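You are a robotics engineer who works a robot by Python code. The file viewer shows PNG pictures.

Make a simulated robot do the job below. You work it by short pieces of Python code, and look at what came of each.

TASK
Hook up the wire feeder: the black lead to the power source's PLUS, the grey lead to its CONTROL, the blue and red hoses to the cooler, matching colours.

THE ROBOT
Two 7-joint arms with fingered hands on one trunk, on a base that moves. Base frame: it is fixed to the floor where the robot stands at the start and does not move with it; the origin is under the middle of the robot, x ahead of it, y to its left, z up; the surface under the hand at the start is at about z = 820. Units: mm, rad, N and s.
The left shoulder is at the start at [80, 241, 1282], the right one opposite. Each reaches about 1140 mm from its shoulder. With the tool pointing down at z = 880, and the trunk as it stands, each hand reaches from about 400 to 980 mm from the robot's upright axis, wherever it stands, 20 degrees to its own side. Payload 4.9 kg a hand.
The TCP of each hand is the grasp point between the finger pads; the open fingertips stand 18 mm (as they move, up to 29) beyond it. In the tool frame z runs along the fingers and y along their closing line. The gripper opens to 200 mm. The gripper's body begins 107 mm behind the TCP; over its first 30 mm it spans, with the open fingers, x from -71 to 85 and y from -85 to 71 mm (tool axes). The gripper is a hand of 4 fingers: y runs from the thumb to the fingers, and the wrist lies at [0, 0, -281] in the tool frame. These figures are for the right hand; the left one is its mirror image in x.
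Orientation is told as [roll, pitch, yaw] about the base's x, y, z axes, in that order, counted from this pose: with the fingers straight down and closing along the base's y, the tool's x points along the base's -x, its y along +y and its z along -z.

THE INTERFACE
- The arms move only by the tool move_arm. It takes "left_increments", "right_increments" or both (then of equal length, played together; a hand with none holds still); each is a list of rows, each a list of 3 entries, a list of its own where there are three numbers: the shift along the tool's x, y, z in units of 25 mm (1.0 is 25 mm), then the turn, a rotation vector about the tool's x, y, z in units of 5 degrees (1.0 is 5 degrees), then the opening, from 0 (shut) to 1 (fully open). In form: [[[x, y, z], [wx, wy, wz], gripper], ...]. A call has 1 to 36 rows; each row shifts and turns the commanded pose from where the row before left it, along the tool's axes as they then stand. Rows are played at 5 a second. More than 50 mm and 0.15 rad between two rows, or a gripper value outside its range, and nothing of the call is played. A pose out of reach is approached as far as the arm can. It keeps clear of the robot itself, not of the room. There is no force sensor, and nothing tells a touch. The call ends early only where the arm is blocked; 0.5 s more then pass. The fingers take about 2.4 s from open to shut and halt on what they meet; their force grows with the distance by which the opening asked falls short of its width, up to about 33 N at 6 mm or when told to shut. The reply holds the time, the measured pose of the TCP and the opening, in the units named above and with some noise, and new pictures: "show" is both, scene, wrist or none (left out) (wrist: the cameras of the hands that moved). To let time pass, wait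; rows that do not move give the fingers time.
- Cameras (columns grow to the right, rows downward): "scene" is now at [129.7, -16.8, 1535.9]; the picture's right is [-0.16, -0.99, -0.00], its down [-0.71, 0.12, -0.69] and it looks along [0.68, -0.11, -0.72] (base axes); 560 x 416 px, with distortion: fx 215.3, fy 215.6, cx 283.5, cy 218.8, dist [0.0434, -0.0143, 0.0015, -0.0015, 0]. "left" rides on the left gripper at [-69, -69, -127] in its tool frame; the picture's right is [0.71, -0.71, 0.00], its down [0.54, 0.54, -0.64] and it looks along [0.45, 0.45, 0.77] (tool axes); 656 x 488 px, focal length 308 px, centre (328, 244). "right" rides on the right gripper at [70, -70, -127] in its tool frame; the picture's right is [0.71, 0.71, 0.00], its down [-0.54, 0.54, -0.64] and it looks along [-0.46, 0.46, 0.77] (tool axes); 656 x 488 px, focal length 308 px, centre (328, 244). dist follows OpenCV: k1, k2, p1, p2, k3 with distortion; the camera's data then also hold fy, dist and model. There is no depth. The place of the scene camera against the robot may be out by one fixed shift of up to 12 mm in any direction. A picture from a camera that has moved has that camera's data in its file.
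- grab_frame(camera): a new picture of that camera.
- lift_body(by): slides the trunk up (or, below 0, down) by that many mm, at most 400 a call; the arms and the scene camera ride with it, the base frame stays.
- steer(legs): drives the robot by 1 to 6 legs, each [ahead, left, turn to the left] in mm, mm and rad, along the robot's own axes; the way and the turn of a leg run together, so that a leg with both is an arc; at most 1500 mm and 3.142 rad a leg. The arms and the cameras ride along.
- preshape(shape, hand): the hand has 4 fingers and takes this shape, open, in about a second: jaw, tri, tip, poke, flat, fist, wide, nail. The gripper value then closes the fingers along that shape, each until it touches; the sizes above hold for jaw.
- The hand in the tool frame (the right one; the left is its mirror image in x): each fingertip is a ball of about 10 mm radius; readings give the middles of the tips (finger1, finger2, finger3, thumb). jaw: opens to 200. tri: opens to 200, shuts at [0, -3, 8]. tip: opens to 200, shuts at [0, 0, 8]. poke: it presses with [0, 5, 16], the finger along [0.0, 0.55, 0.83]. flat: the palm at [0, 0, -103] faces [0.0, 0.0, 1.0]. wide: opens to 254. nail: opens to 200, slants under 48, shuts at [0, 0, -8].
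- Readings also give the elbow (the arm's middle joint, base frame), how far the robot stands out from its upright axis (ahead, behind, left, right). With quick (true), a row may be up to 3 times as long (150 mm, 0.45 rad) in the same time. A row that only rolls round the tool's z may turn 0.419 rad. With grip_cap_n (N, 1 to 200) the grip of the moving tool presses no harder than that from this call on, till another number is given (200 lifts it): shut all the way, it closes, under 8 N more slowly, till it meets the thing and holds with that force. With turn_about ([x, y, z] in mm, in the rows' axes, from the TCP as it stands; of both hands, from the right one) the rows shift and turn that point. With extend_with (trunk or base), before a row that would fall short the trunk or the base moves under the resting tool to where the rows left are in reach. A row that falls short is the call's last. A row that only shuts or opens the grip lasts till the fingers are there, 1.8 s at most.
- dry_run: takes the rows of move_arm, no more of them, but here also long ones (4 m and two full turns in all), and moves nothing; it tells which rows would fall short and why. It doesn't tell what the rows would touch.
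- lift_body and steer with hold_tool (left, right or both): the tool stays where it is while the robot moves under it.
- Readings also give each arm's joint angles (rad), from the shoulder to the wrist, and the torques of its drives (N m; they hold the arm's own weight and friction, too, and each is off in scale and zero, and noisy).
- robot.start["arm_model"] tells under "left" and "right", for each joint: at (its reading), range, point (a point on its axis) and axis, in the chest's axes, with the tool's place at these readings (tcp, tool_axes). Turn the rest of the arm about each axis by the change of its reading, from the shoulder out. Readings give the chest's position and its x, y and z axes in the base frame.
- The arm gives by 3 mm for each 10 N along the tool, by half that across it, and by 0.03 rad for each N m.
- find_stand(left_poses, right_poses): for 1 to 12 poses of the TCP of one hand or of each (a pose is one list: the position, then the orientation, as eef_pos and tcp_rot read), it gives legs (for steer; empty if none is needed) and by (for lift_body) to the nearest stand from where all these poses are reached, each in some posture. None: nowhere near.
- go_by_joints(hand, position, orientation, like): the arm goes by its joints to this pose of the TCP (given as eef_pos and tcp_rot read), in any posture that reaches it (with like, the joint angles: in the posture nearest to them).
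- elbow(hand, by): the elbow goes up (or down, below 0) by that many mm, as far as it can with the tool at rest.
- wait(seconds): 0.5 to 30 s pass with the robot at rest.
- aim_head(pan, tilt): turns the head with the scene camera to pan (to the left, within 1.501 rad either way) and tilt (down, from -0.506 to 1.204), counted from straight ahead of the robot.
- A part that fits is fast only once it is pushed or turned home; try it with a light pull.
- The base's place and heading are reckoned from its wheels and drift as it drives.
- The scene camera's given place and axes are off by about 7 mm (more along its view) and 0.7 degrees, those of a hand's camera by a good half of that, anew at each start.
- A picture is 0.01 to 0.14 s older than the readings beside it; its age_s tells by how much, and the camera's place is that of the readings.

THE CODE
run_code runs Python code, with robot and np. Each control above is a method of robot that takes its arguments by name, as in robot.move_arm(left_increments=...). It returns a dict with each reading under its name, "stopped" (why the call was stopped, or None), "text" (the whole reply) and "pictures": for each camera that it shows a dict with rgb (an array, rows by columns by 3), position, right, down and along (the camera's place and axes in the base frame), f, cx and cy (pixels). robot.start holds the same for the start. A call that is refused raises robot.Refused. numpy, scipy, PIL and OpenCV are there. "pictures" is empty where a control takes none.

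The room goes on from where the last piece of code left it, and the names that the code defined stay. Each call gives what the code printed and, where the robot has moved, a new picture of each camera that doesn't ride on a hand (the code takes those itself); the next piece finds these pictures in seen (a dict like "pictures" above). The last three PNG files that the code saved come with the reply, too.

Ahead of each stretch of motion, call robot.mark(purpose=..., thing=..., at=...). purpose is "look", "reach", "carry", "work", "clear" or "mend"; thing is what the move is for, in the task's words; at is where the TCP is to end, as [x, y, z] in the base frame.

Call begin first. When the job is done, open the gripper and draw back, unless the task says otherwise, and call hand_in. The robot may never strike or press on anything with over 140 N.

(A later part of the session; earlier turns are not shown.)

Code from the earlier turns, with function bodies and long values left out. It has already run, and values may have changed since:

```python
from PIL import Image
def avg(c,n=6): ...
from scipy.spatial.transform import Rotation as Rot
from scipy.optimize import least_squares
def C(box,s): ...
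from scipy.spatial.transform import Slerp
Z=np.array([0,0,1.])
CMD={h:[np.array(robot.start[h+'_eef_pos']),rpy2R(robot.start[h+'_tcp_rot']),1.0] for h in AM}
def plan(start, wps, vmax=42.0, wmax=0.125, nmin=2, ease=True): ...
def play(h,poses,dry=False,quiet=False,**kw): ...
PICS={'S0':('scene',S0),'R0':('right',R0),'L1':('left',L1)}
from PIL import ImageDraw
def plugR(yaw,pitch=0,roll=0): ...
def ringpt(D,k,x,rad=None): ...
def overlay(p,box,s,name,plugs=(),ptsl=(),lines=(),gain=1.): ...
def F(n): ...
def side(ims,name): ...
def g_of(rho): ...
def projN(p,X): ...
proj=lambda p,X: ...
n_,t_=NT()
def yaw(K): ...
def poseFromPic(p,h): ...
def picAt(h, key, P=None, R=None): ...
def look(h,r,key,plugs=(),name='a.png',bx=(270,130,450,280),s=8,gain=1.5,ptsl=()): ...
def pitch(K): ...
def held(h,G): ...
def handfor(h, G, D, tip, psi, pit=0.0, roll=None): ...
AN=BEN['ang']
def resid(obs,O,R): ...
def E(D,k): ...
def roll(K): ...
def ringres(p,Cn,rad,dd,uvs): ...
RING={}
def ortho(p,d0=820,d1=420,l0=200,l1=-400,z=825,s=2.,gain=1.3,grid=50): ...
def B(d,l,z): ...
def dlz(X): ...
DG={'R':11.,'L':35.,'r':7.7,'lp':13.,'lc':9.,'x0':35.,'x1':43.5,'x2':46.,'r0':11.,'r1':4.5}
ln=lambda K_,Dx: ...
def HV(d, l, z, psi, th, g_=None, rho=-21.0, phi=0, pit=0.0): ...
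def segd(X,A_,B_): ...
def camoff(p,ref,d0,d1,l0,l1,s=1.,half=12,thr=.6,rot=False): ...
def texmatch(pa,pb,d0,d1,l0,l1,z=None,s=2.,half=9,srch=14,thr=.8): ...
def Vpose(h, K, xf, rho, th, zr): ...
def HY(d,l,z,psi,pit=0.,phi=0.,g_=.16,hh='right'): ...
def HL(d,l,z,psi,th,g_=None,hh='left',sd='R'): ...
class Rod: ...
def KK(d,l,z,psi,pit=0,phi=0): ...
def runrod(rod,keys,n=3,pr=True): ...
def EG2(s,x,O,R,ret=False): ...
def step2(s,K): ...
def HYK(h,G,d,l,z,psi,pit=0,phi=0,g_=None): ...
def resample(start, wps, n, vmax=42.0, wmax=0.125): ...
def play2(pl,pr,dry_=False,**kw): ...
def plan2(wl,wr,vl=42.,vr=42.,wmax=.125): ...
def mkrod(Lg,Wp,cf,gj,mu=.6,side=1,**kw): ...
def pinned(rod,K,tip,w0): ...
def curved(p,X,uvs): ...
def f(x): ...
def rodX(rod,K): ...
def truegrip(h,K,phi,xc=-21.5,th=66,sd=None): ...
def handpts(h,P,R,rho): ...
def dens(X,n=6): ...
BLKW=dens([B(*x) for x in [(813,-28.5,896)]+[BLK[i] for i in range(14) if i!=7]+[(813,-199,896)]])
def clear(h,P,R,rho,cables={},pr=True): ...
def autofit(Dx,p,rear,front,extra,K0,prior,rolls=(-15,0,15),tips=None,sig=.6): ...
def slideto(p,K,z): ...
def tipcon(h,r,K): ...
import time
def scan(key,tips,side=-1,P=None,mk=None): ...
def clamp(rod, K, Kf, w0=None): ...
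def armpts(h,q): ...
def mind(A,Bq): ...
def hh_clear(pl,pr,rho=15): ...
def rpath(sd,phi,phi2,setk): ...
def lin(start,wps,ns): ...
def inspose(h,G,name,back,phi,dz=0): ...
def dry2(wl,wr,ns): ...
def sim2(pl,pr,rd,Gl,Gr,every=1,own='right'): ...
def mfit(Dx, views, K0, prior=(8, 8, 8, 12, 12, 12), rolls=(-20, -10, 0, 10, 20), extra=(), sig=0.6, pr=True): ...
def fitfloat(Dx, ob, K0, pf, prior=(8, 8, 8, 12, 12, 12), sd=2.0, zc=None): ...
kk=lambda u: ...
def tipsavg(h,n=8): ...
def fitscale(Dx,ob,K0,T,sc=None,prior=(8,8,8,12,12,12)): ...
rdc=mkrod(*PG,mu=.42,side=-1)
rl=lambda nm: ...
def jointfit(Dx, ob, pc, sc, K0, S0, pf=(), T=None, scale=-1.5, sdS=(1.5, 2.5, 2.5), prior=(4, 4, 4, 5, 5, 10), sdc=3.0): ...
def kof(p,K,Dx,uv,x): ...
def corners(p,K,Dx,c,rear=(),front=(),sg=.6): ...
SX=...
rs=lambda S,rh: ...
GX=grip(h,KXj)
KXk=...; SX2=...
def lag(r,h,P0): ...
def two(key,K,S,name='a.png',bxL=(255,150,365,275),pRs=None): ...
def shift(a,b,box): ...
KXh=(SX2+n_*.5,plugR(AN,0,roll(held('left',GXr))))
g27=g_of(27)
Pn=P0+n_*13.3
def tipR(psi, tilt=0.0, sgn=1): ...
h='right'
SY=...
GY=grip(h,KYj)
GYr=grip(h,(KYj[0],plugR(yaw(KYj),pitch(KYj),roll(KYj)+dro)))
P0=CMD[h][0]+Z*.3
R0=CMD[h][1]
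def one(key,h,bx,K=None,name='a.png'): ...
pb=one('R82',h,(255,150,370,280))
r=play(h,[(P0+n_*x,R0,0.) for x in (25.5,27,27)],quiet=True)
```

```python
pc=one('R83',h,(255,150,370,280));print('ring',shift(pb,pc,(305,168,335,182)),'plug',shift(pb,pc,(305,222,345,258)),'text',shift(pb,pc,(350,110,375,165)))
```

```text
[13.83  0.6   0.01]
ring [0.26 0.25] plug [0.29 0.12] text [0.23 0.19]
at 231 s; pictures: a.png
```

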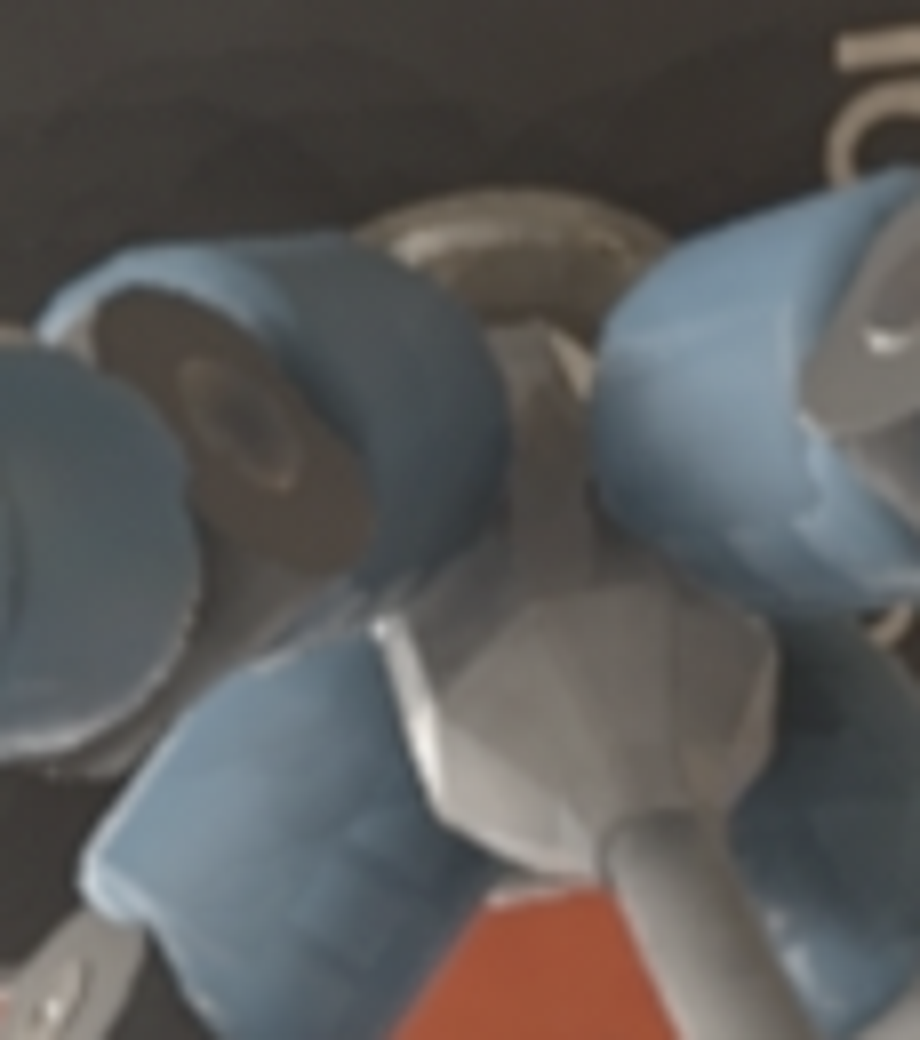

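```python
def depthfit(Dx,p,ob,outp,S0,ro,scale=-1.5):
    def f(x):
        S=S0+n_*x[0]+t_*x[1]+Z*x[2];R=plugR(AN+x[4],x[5],x[6]);O=S+n_*x[3]
        return np.concatenate([resid(ob,O,R*(1+scale/100)),ringres(p,S,*RING['out'],outp)/.2,x[:3]/2.,x[4:6]/1.5])
    s_=least_squares(f,[0,0,0,-1,0,0,ro]);sd=np.sqrt(np.diag(np.linalg.inv(s_.jac.T@s_.jac)));print('socket shift',s_.x[:3].round(1),'shoulder %.2f +- %.2f'%(s_.x[3],sd[3]),'yaw,pitch,roll',s_.x[4:].round(1),'max',np.abs(s_.fun).max().round(1));return s_.x
pX=picAt('left','L77',Pn+n_*1.2,CMD_R:=handfor('left',GX,DG,SX,AN,-.5,roll=roll(KXk))[1]);c=C((255,150,365,275),8)
KXq=(Pn+n_*1.2+CMD_R@GX[0],CMD_R@GX[1])
obX=corners(pX,KXq,DG,c,[(450,508),(607,490),(728,575),(722,690),(350,748),(468,818)],[(497,217)])
depthfit(DG,pX,obX,[c(*u) for u in [(290,103),(340,78),(400,65),(460,65),(520,77),(580,103),(640,145)]],SX2,roll(KXq))
pY=picAt('right','R83',P0+n_*14,R0);c=C((255,150,370,280),8);KYq=(P0+n_*14+R0@GY[0],R0@GY[1])
obY=corners(pY,KYq,DG,c,[(535,597),(678,582),(778,640),(773,755),(445,818),(545,870),(437,705)],[(547,323)])
depthfit(DG,pY,obY,[c(*u) for u in [(358,237),(400,210),(460,192),(520,188),(580,198),(630,218),(672,245)]],SY,roll(KYq))
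side([overlay(pX,(255,150,365,275),8,None,[(DG,*KXq)],lines=rs(SX2,8.5),gain=1.5),overlay(pY,(255,150,370,280),8,None,[(DG,*KYq)],lines=rs(SY,8.5),gain=1.3)],'a.png')
```

```text
socket shift [ 2.6  1.1 -0. ] shoulder -1.45 +- 0.71 yaw,pitch,roll [  0.4   0.3 -44.8] max 2.3
socket shift [ 0.1  1.6 -0.1] shoulder -1.28 +- 0.68 yaw,pitch,roll [ 0.3  0.3 44.6] max 2.1
at 231 s; pictures: a.png
```

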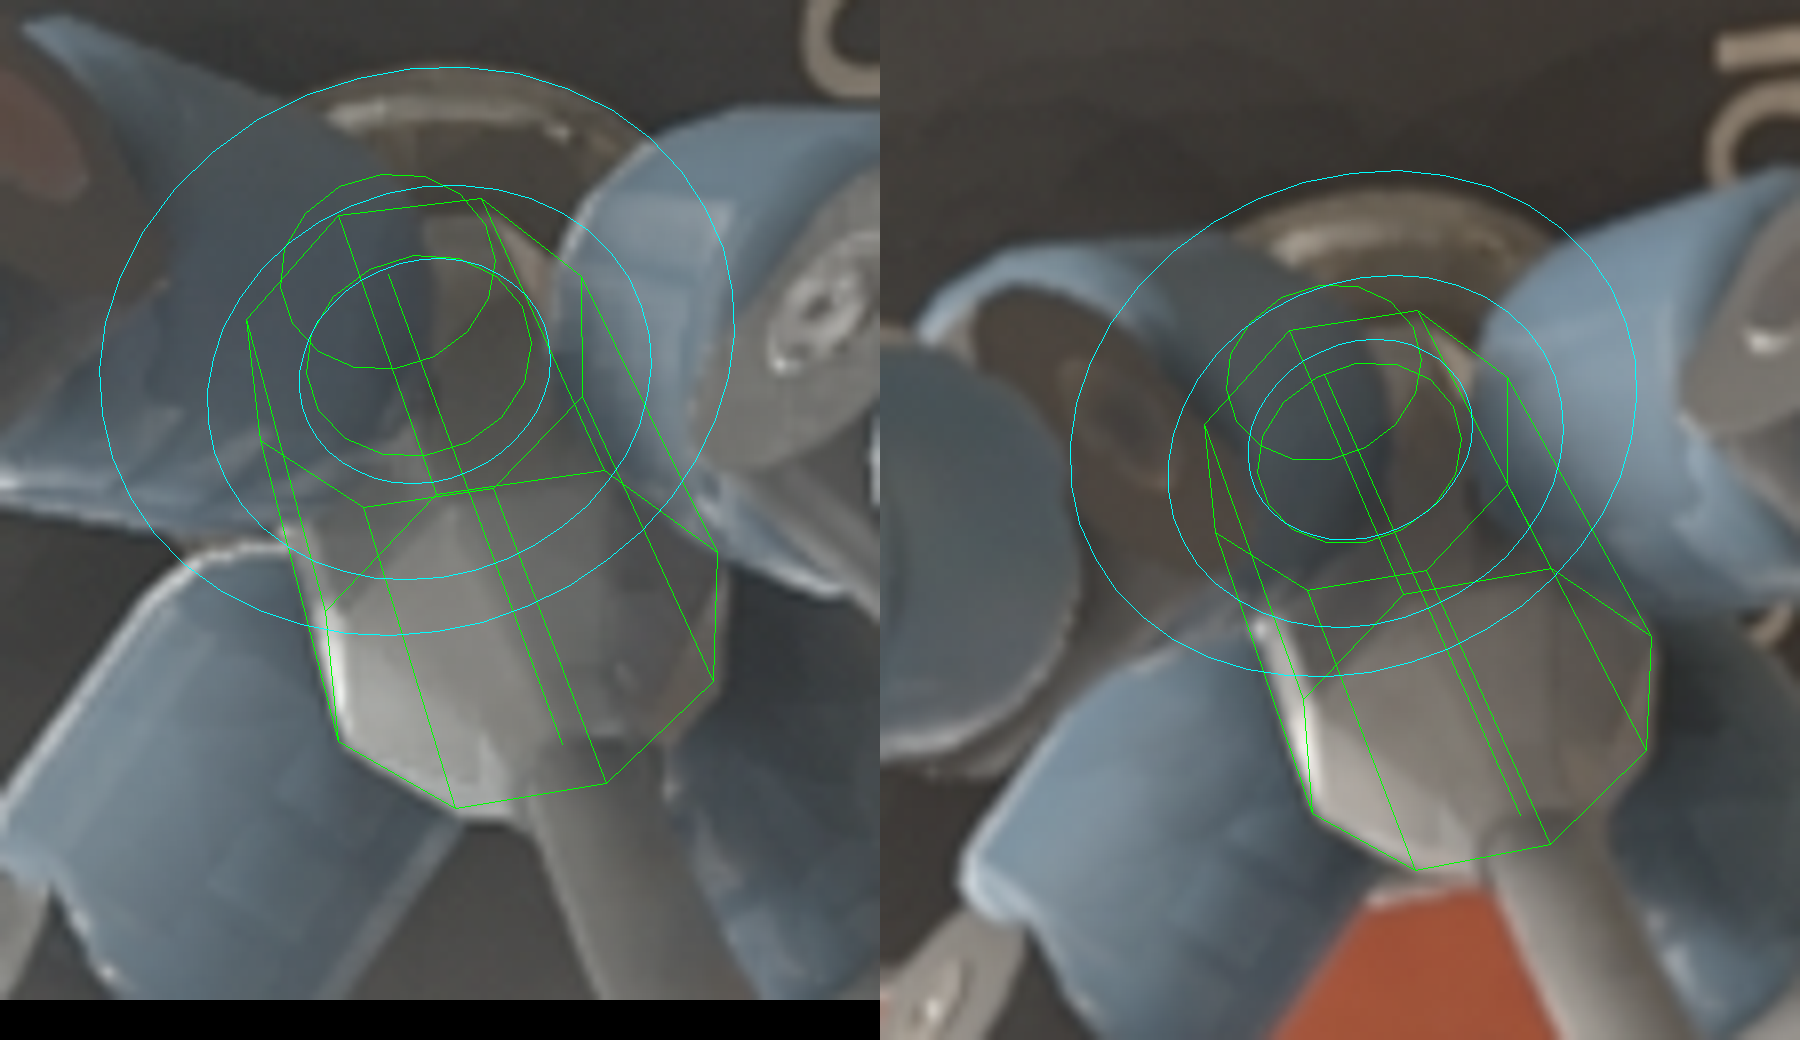

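```python
r=play(h,[(P0+n_*x,R0,0.) for x in (21,15,12.5,10.3,10.3,10.3)],quiet=True);lag(r,h,P0)
```

```text
t 232.4 cmd 10.3 reached d,l,z [13.5 -0.1 -0.9] rot [-0.2 -0.4  0.1] w 19.1 [[18.0, -0.6, 7.2], [-0.7, 17.3, 7.7], [-16.8, 1.1, 7.6], [0.5, -18.0, 6.8]] None
at 232 s; pictures: scene
```

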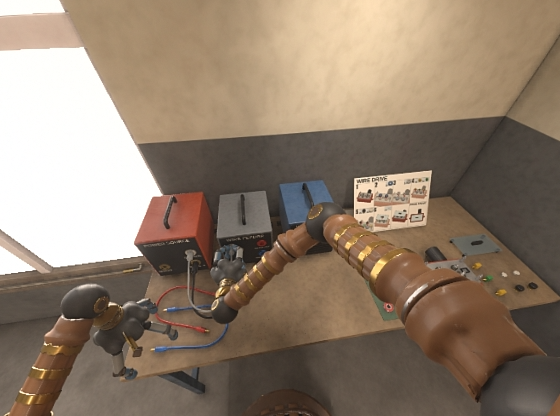

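```python
pd_=one('R84',h,(255,150,370,280));print('ring',shift(pc,pd_,(305,168,335,182)),'plug',shift(pc,pd_,(305,222,345,258)),'text',shift(pc,pd_,(350,110,375,165)))
PICS['L84']=('left',avg('left',5));pL=picAt('left','L84');print(poseFromPic(PICS['L84'][1],'left')[0]-CMD['left'][0])
bx=(280,90,355,165);overlay(pL,bx,14,'b.png',gain=1.4)
```

```text
[12.05  0.83  0.39]
ring [-1.03 -0.45] plug [-0.69 -0.76] text [-0.42 -0.61]
[-2.8   1.01 -0.09]
at 232 s; pictures: a.png, b.png
```

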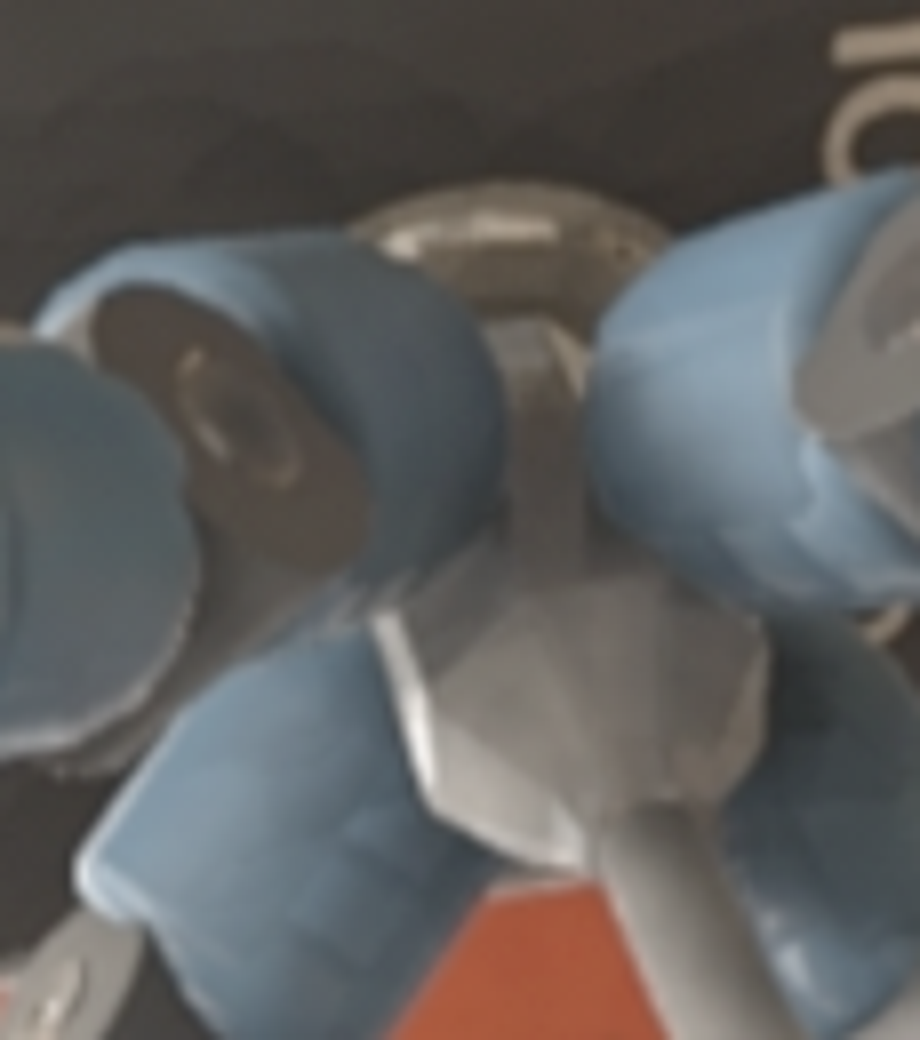

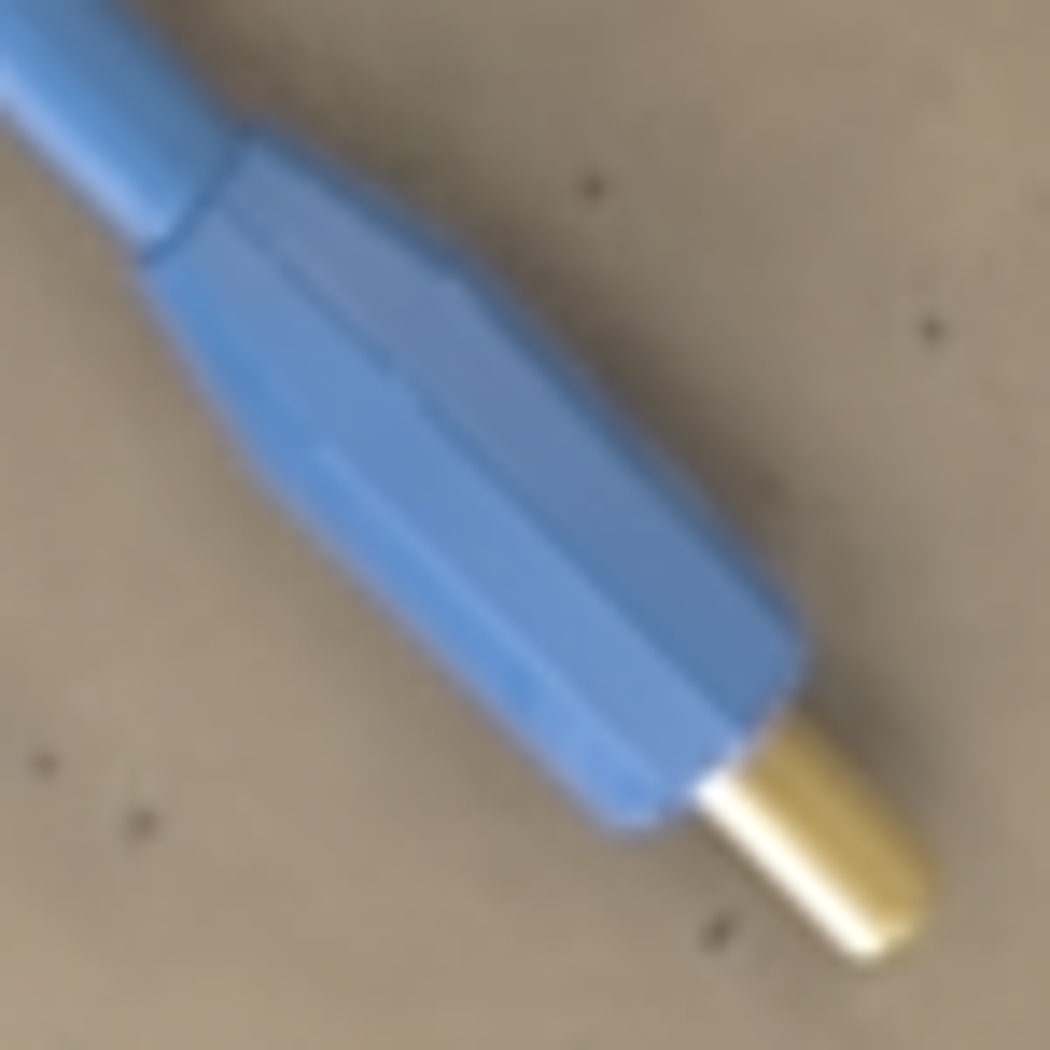

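```python
c=C(bx,14);print(camoff(pL,F('R39'),800,440,170,-170) if False else '')
def mkD(R,L,x1,r1,r,lp): return dict(R=R,L=L,r=r,lp=lp,lc=x1-L,x0=L,x1=x1,x2=x1,r0=R,r1=r1)
K0=KK(512,93,829.3,86);D0=mkD(8.4,30,43,5,4,17)
U=np.array([[(proj(pL,K0[0]+K0[1]@ringpt(D0,k,x))-bx[:2]+.5)*14 for k in range(8)] for x in (0,-30)]).round();print(U)
overlay(pL,bx,14,'b.png',[(D0,*K0)],lines=ln(K0,D0),gain=1.4)
```

```text
[[[829. 773.]
  [891. 677.]
  [887. 630.]
  [821. 657.]
  [735. 739.]
  [675. 831.]
  [675. 881.]
  [738. 859.]]

 [[431. 373.]
  [500. 273.]
  [504. 232.]
  [444. 271.]
  [358. 364.]
  [292. 458.]
  [284. 503.]
  [340. 469.]]]
at 232 s; pictures: b.png
```

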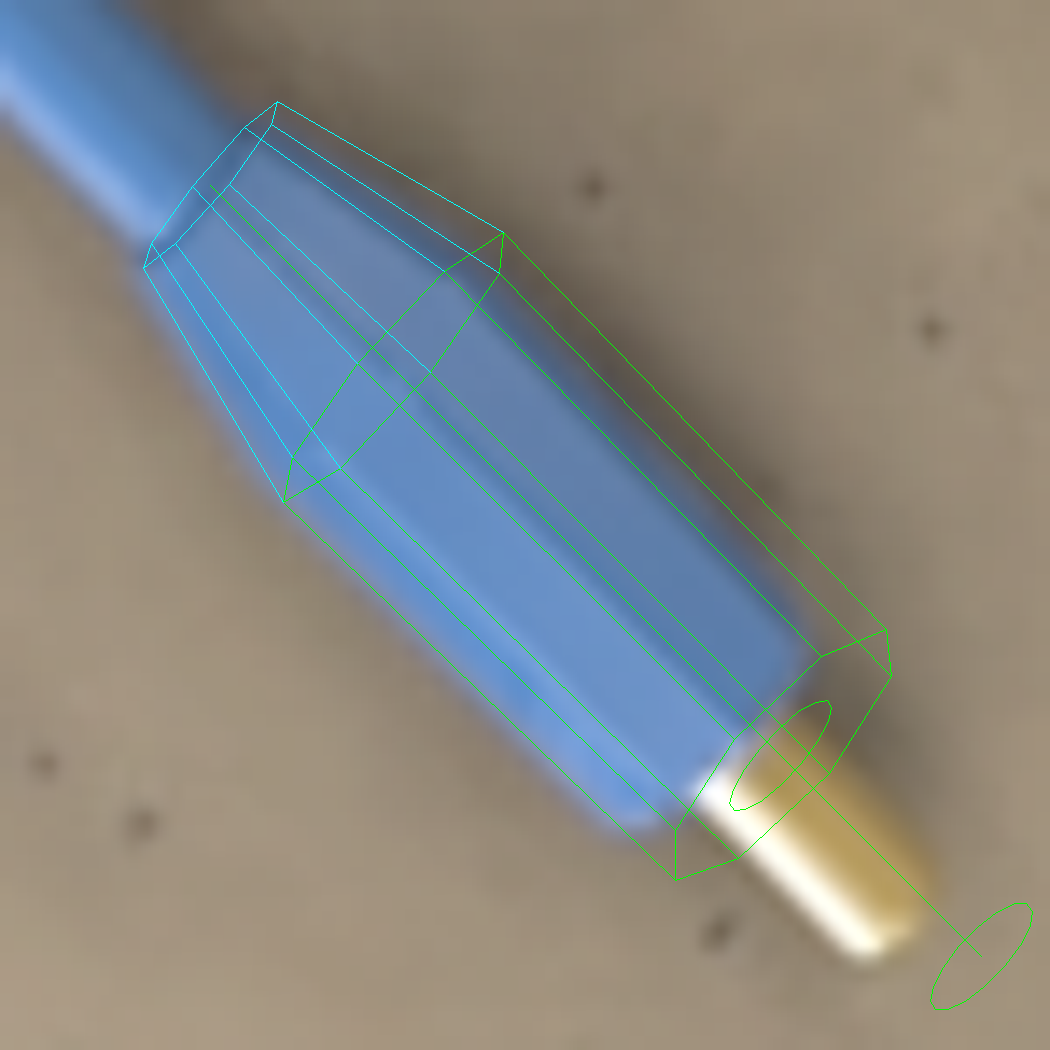

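```python
def f(x):
    D_=mkD(*x[4:10]);K=KK(x[0],x[1],821+x[4],x[2],0,x[3]);R=K[1]
    ob=[(pL,ringpt(D_,6,-D_['L']),c(252,468),.7),(pL,ringpt(D_,7,-D_['L']),c(322,448),.5),(pL,ringpt(D_,1,-D_['L']),c(455,282),.5),(pL,ringpt(D_,0,-D_['L']),c(398,378),.7)]
    ob+=[(pL,E(D_,6),c(*u),.3) for u in ((290,512),(580,800))]+[(pL,E(D_,2),c(*u),.3) for u in ((500,290),(790,605))]+[(pL,E(D_,7),c(640,768),.3),(pL,E(D_,0),c(700,698),.3),(pL,E(D_,0),c(430,412),.3),(pL,E(D_,1),c(700,545),.5)]
    ob+=[(pL,(ringpt(D_,0,0),ringpt(D_,7,0)),c(700,785),.4),(pL,(ringpt(D_,0,0),ringpt(D_,1,0)),c(778,715),.4)]
    ob+=[(pL,ringpt(D_,6,-D_['x1'],D_['r1']),c(133,268),.6),(pL,ringpt(D_,2,-D_['x1'],D_['r1']),c(258,118),.6)]
    e=[resid(ob,*K)];ax=np.array([K[0]+R[:,0]*t for t in (0,20)]);dist=(K[0]-pL['position'])@pL['along']
    e.append((curved(pL,projN and ax,np.array([c(730,835),c(820,925),c(830,738),c(915,835)]))*np.array([1,1,-1,-1])*np.sign(curved(pL,ax,np.array([c(730,835)]))[0])-D_['r']*pL['f']/dist)/.3)
    e.append((proj(pL,K[0]+R@[D_['lp'],0,1.])-c(897,930))/.7);e.append([x[3]/3]);return np.concatenate(e)
s_=least_squares(f,[512,88,86,0,8,28,41,4.8,4,15]);print(s_.x.round(2),s_.fun.round(1))
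DH=mkD(*s_.x[4:10].round(2));Kb1=KK(s_.x[0],s_.x[1],821+s_.x[4],s_.x[2],0,s_.x[3])
overlay(pL,bx,14,'b.png',[(DH,*Kb1)],lines=ln(Kb1,DH),gain=1.4)
ortho(pL,780,430,190,-120,825,3.,1.2).save('a.png')
```

```text
[513.46  89.29  85.28   0.84   7.3   27.57  39.58   4.61   3.83  15.9 ] [ 1.3  1.2 -1.4  0.6 -0.3  0.4 -0.7 -0.8 -1.2 -1.4  0.4 -1.2  2.  -1.9 -0.3 -0.1  0.9  0.9 -0.1  0.2 -0.2  0.1 -0.5 -0.8  1.5 -0.2  0.6 -0.6  0.3]
at 232 s; pictures: b.png, a.png
```

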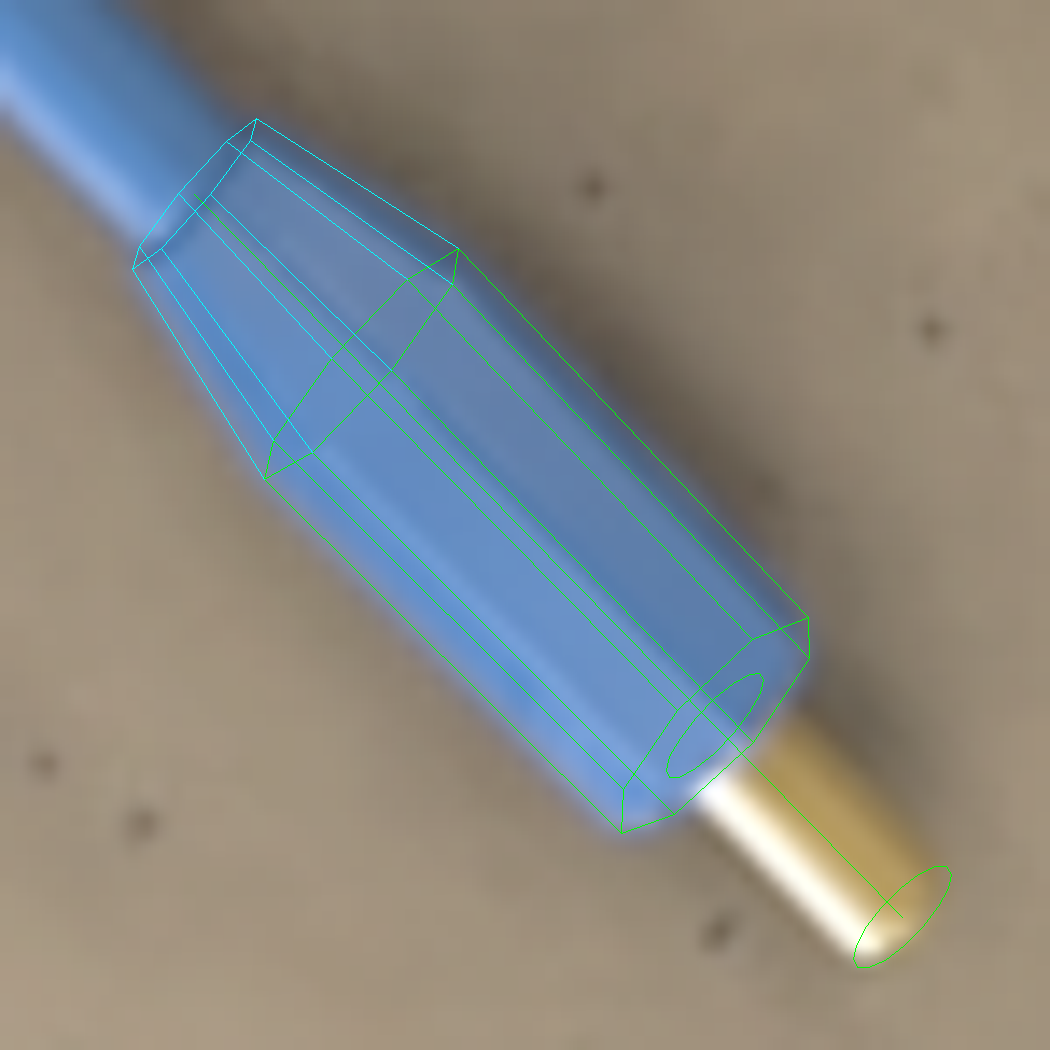

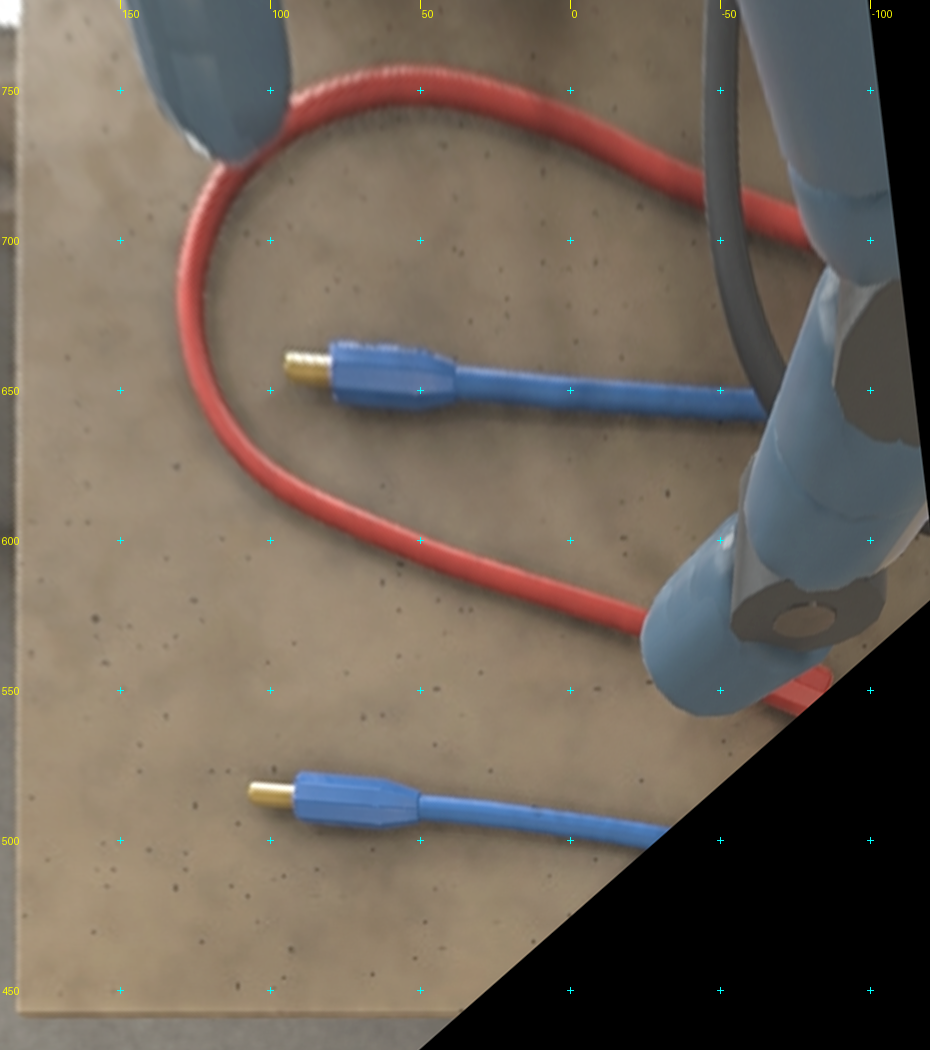

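```python
DH=mkD(7.5,28.,40.,4.6,3.9,16.)
KYh=(SY-n_*1.,plugR(AN,0,roll(held('right',GYr))));clamp(rdc,KXh,KYh);GRYW=dens(rdc.C,4)
REDW=dens([B(d,l,825) for d,l in [(542,-95),(548,-78),(563,-38),(579,0),(596,50),(616,92),(645,119),(685,127),(722,116),(743,90),(751,55),(745,12),(720,-45),(692,-96),(677,-132),(670,-147)]],6)
PH=[.17,.10,.9,1.1]
def mkhose(P=None,side=-1,mu=.42): return mkrod(*(P or PH),mu=mu,side=side,rc=.004,Rp=.0075,Lt=.04,leg=.138,Rb=.072)
def stepfree(rod,key,pit0):
    # the plug hinges about its pinch: find the pitch of no moment
    d,l,z,psi=key;prev,w=rod.prev,rod.w.copy();pit=pit0
    def K_(pit): R=plugR(AN+psi,pit);return B(d,l,z)+R[:,0]*18,R
    hist=[]
    for it in range(5):
        rod.prev=prev;rod.step(K_(pit));m=rod.M[1];hist.append((pit,m))
        if abs(m)<.002: break
        if len(hist)>1 and abs(hist[-1][1]-hist[-2][1])>1e-4: sl_=np.clip((hist[-1][1]-hist[-2][1])/(hist[-1][0]-hist[-2][0]),2e-4,3e-3)
        else: sl_=1e-3
        pit=float(np.clip(pit-np.clip(m/sl_,-20,20),-60,95))
    return hist[-1][0]
def runfree(rod,keys,n=4,pit=0.,draw=None):
    for k0,k1 in zip(keys[:-1],keys[1:]):
        mr=mb=1e9
        for t in np.linspace(0,1,n+1)[1:]:
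            pit=stepfree(rod,np.array(k0)*(1-t)+np.array(k1)*t,pit);Xd=dens(rod.X,3);mb=min(mb,mind(Xd,np.r_[BLKW,GRYW])-8.5)
            if OTH is not None: mr=min(mr,mind(Xd,OTH)-10)
        Kf=rodX(rod,(B(*k1[:3])+plugR(AN+k1[3],pit)[:,0]*18,plugR(AN+k1[3],pit)))
        print(k1,'pitch %.0f'%pit,'free',dlz(Kf[0]).round(),'head %.0f pitch %.0f roll %.0f'%(yaw(Kf)-AN,pitch(Kf),roll(Kf)),'M',rod.M.round(3),'other %.0f loops %.0f'%(mr,mb),'min d %.0f'%dlz(rod.X)[:,0].min())
        if draw is not None: draw.append(dlz(rod.X))
    return pit
def topview(curves,name,extra=()):
    im=Image.new('RGB',(1500,800),(235,225,205));d=ImageDraw.Draw(im);f=lambda q:((220-q[1])*1.45,(850-q[0])*1.45)
    d.rectangle([f((815,185)),f((437,-900))],outline=(0,0,0));d.line([f((700,-774)),f((450,-774))],fill=(0,140,0),width=3)
    for X,col in list(((dlz(BLKW),(0,0,0)),(dlz(GRYW),(130,130,130))))+list(extra): d.line([f(q) for q in X],fill=col,width=7)
    for i,X in enumerate(curves): d.line([f(q) for q in X],fill=(20+i*20%200,60+i*37%150,255-i*15%120),width=3);d.ellipse([f(X[0]+[4,4,0]),f(X[0]-[4,4,0])],fill=(255,0,255));d.text(f(X[-1]),str(i),fill=(0,0,0))
    for l in range(200,-801,-100): d.text(f((430,l)),str(l),fill=(0,0,0))
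    im.save(name)
OTH=REDW
def blue0(P=None):
    rd=mkhose(P);rd.init(KK(513.5,89.3,828.5,85.3),B(658,92,828.5),B(653,38,828.5),[B(488,-80,825),B(570,-163,825),B(640,-80,825)]);return rd
t0=time.time();rd=blue0();cs=[dlz(rd.X)]
runfree(rd,[(512,71,828.5,85),(512,71,850,85),(505,-60,860,85),(500,-200,865,85),(505,-320,880,80),(520,-420,940,72),(560,-430,1050,62),(640,-380,1170,55),(680,-340,1250,50)],draw=cs);print(time.time()-t0)
topview(cs,'a.png',[(dlz(REDW),(220,0,0))])
```

```text
(512, 71, 850, 85) pitch 11 free [657.  79. 829.] head 86 pitch 2 roll 0 M [-0. -0. -0.] other 20 loops 40 min d 497
(505, -60, 860, 85) pitch 15 free [637.  26. 829.] head 98 pitch 2 roll 1 M [ 0.   -0.    0.02] other -5 loops 39 min d 502
(500, -200, 865, 85) pitch 19 free [614. -91. 829.] head 106 pitch 2 roll 1 M [0.   0.   0.03] other -0 loops 33 min d 498
(505, -320, 880, 80) pitch 25 free [ 606. -211.  829.] head 107 pitch 2 roll 2 M [0.01 0.   0.03] other 38 loops 41 min d 499
(520, -420, 940, 72) pitch 48 free [ 608. -286.  829.] head 108 pitch 2 roll 5 M [0.01 0.   0.02] other 91 loops 58 min d 511
(560, -430, 1050, 62) pitch 74 free [ 725. -307.  828.] head 80 pitch -1 roll 24 M [0.01 0.   0.01] other 128 loops 99 min d 542
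(640, -380, 1170, 55) pitch 90 free [ 859. -468.  828.] head -21 pitch -4 roll 90 M [ 0.   -0.   -0.01] other 226 loops 157 min d 605
(680, -340, 1250, 50) pitch 90 free [ 851. -463.  831.] head -35 pitch -26 roll 91 M [ 0.   -0.   -0.01] other 212 loops 126 min d 652
4.298462629318237
at 232 s; pictures: a.png
```

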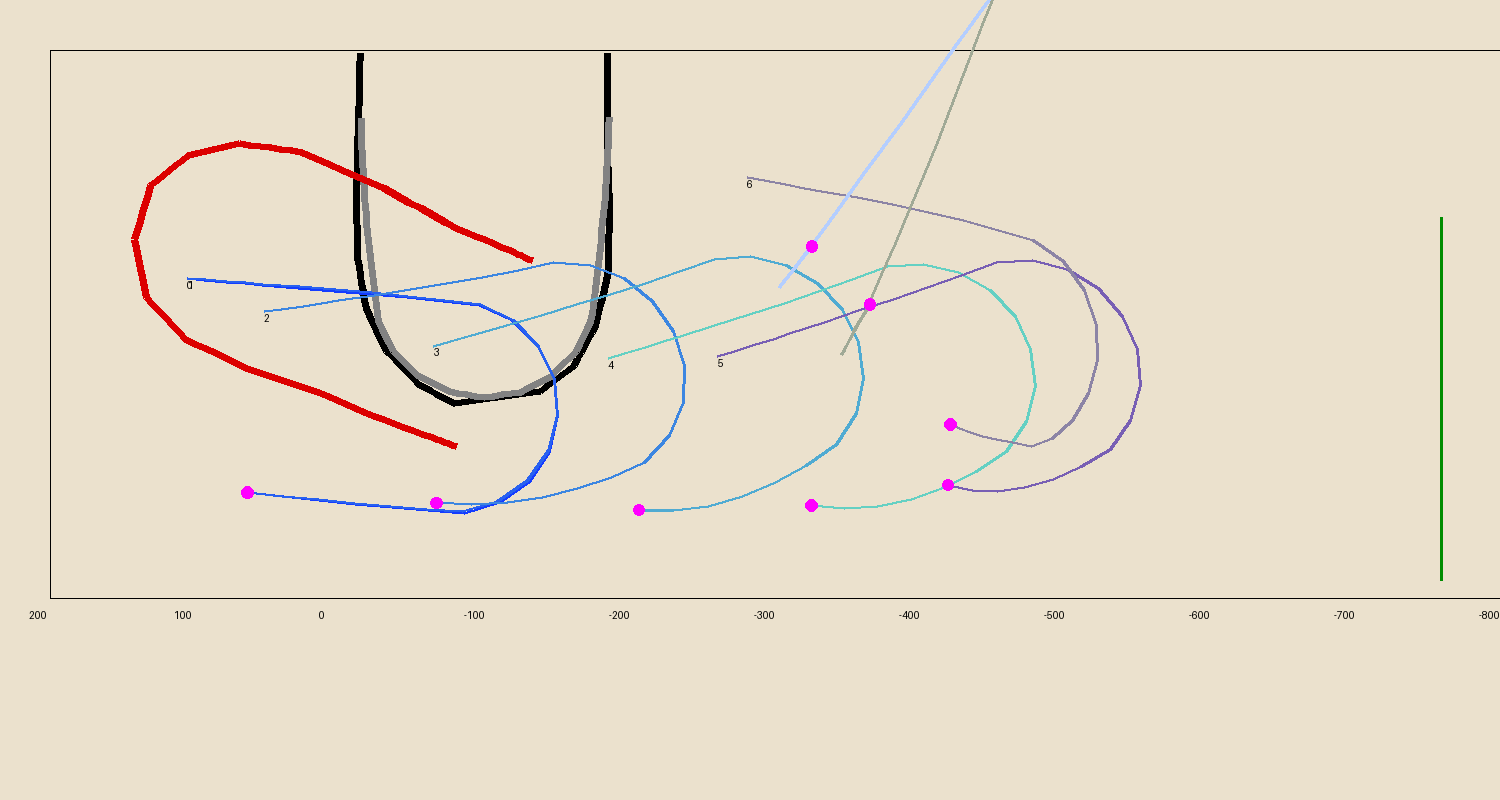

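```python
h='right';Pn=P0+n_*12.6
Kw=KK(640,-560,836,-55,-45);Ptw,Rtw=truegrip('right',Kw,30,xc=-17,th=66,sd='R');sl=Slerp([0,1],Rot.from_matrix(np.array([R0,Rtw])))
wr=[(Pn-n_*24+Z*42-t_*3,sl(.03).as_matrix(),g27),(B(720,-300,1060),sl(.25).as_matrix(),g27),(B(680,-520,1030),sl(.75).as_matrix(),g_of(24)),(B(680,-640,990),Rtw,g_of(24))]
ps=plan((Pn-n_*4,R0,g27),wr,44,.125)
for a in ps: print(dlz(a[0]).round(),{k:round(v) for k,v in clear('right',a[0],a[1],27,{'g':GRYW},False).items()})
play(h,ps,dry=True);
```

```text
[ 774. -200.  990.] {'bench': 123, 'box': 16, 'g': 13, 'black': 53}
[ 759. -207. 1021.] {'bench': 154, 'box': 30, 'g': 19, 'black': 80}
[ 742. -237. 1043.] {'bench': 177, 'box': 49, 'g': 38, 'black': 103}
[ 727. -274. 1057.] {'bench': 191, 'box': 65, 'g': 66, 'black': 124}
[ 717. -311. 1060.] {'bench': 195, 'box': 73, 'g': 91, 'black': 142}
[ 710. -347. 1058.] {'bench': 194, 'box': 77, 'g': 114, 'black': 159}
[ 703. -381. 1055.] {'bench': 190, 'box': 80, 'g': 138, 'black': 179}
[ 697. -415. 1050.] {'bench': 185, 'box': 87, 'g': 163, 'black': 199}
[ 691. -450. 1044.] {'bench': 180, 'box': 83, 'g': 190, 'black': 223}
[ 685. -485. 1037.] {'bench': 174, 'box': 88, 'g': 220, 'black': 249}
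[ 680. -521. 1030.] {'bench': 168, 'box': 93, 'g': 254, 'black': 278}
[ 677. -559. 1020.] {'bench': 160, 'box': 96, 'g': 289, 'black': 310}
[ 678. -597. 1006.] {'bench': 149, 'box': 96, 'g': 325, 'black': 343}
[ 679. -626.  995.] {'bench': 139, 'box': 95, 'g': 354, 'black': 369}
[ 680. -640.  990.] {'bench': 135, 'box': 94, 'g': 367, 'black': 382}
15 ['every row is in reach']
at 232 s; pictures: scene
```

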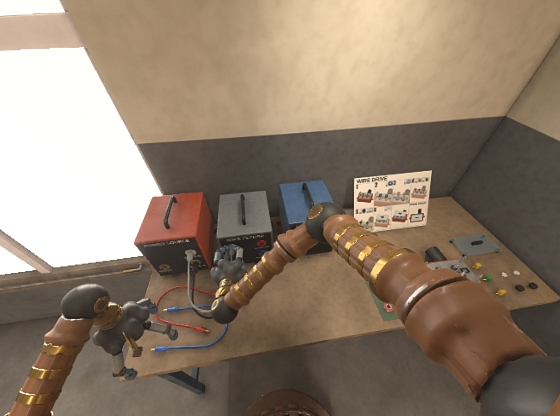

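```python
robot.mark(purpose='clear',thing='grey lead',at=[float(x) for x in wr[-1][0]])
r=play(h,[(Pn,R0,.12),(Pn-n_*.5,R0,.2),(Pn-n_*1.5,R0,g27),(Pn-n_*3,R0,g27),(Pn-n_*4,R0,g27)]+ps)
h='left';Pg=Kb1[0]-Kb1[1][:,0]*16;Rb1=tipR(85.3)
robot.mark(purpose='reach',thing='blue hose',at=[float(Pg[0]),float(Pg[1]),838.])
r=robot.preshape(shape='nail',hand='left');print(r['text']);CMD[h][2]=1.
```

```text
right t 237.8 stopped None pos [ 805.8 -466.9  992.3] err [1.65 1.28 2.3 ] rot err deg [-0.21 -0.16 -0.06] w 48.3
  q [1.185, 1.199, -1.984, 2.203, 0.56, -1.508, 0.201] elbow [553.3, -827.2, 1301.5] chest z 1481.3
  tips [[33.9, -0.9, 7.5], [0.5, 34.3, 7.7], [-34.1, 0.6, 7.6], [-0.7, -33.9, 7.7]]
time_s: 238.7
left_eef_pos: [474.2, 193.7, 950.2]
left_tcp_rot: [0.001, 0.002, -1.411]
left_grip_width: 198.0
left_shape: nail
left_fingertips: [[-143.1, 0.2, -11.1], [0.1, 110.3, 7.8], [143.5, -0.4, -10.8], [-0.1, -107.9, 7.8]]
left_joint angles: [-1.241, -0.677, 1.257, 2.244, 0.681, -1.909, 0.264]
left_joint torques: [1.09, -11.83, 7.65, 9.87, 0.11, -0.07, 0.13]
left_elbow: [72.9, 209.4, 1124.2]
right_eef_pos: [805.6, -466.8, 992.3]
right_tcp_rot: [0.064, -0.462, -0.399]
right_grip_width: 48.3
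right_shape: jaw
right_fingertips: [[33.9, -0.9, 7.5], [0.5, 34.3, 7.7], [-34.1, 0.6, 7.6], [-0.7, -33.9, 7.7]]
right_joint angles: [1.183, 1.199, -1.984, 2.203, 0.559, -1.51, 0.201]
right_joint torques: [-0.37, 22.07, 12.58, 5.67, -0.88, -0.04, 0.01]
right_elbow: [555.7, -828.4, 1304.2]
trunk travel left (down, up): [-498.0, 342.0]
robot x, y, heading: [156.0, -297.7, 0.23]
stands out: [647.0, 300.0, 596.0, 687.0]
chest position: [160.0, -294.8, 1481.3]
chest axes: [[0.9744, 0.2249, -0.0027], [-0.2249, 0.9744, 0.0], [0.0026, 0.0006, 1.0]]
head pan, tilt: [-0.164, 0.801]
at 239 s; pictures: scene
```

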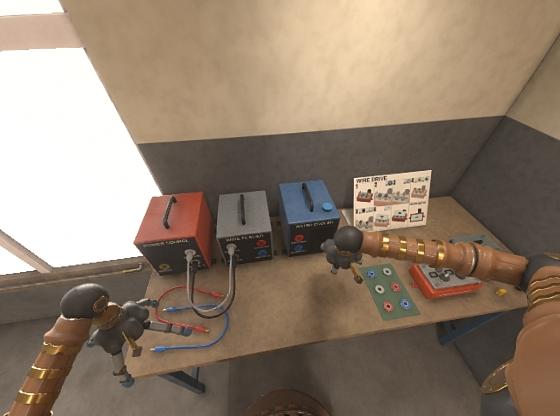

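```python
P1=np.r_[Pg[:2],868.]
ps=plan(CMD[h],[(P1,Rb1,.135)],vmax=9);ps=[(a[0],a[1],float(np.interp(i,[-1,len(ps)-2],[1,.135]))) for i,a in enumerate(ps)]
print(len(ps));r=play(h,ps)
```

```text
11
left t 241.4 stopped None pos [475.7 187.8 868.3] err [-2.8  -0.52  0.3 ] rot err deg [ 0.07 -0.1   0.2 ] w 45.1
  q [-1.248, -0.737, 1.096, 2.107, 0.642, -1.682, 0.293] elbow [64.0, 223.5, 1135.3] chest z 1480.9
  tips [[-146.3, 0.4, -12.8], [0.2, 25.9, -8.0], [146.9, -0.4, -13.0], [-0.4, -36.7, -2.9]]
at 242 s; pictures: scene
```

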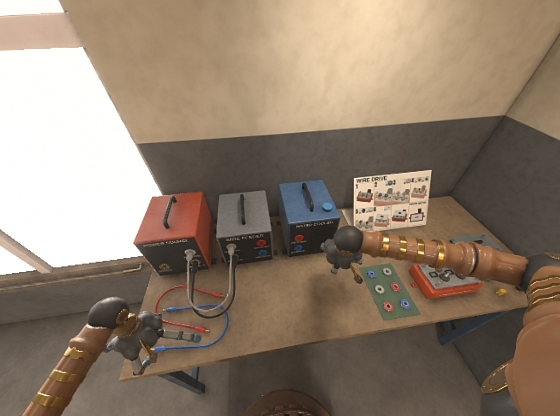

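```python
pL=look(h,r,'L85',[(DH,*Kb1)],bx=(200,90,460,320),s=5,name='a.png');overlay(pL,(0,0,656,488),2,'b.png',gain=1.3)
PICS['S85']=('scene',avg('scene',4));overlay(F('S85'),(90,270,260,400),7,'c.png')
```

```text
cam-derived err [-1.26 -1.75 -1.39]
at 242 s; pictures: a.png, b.png, c.png
```

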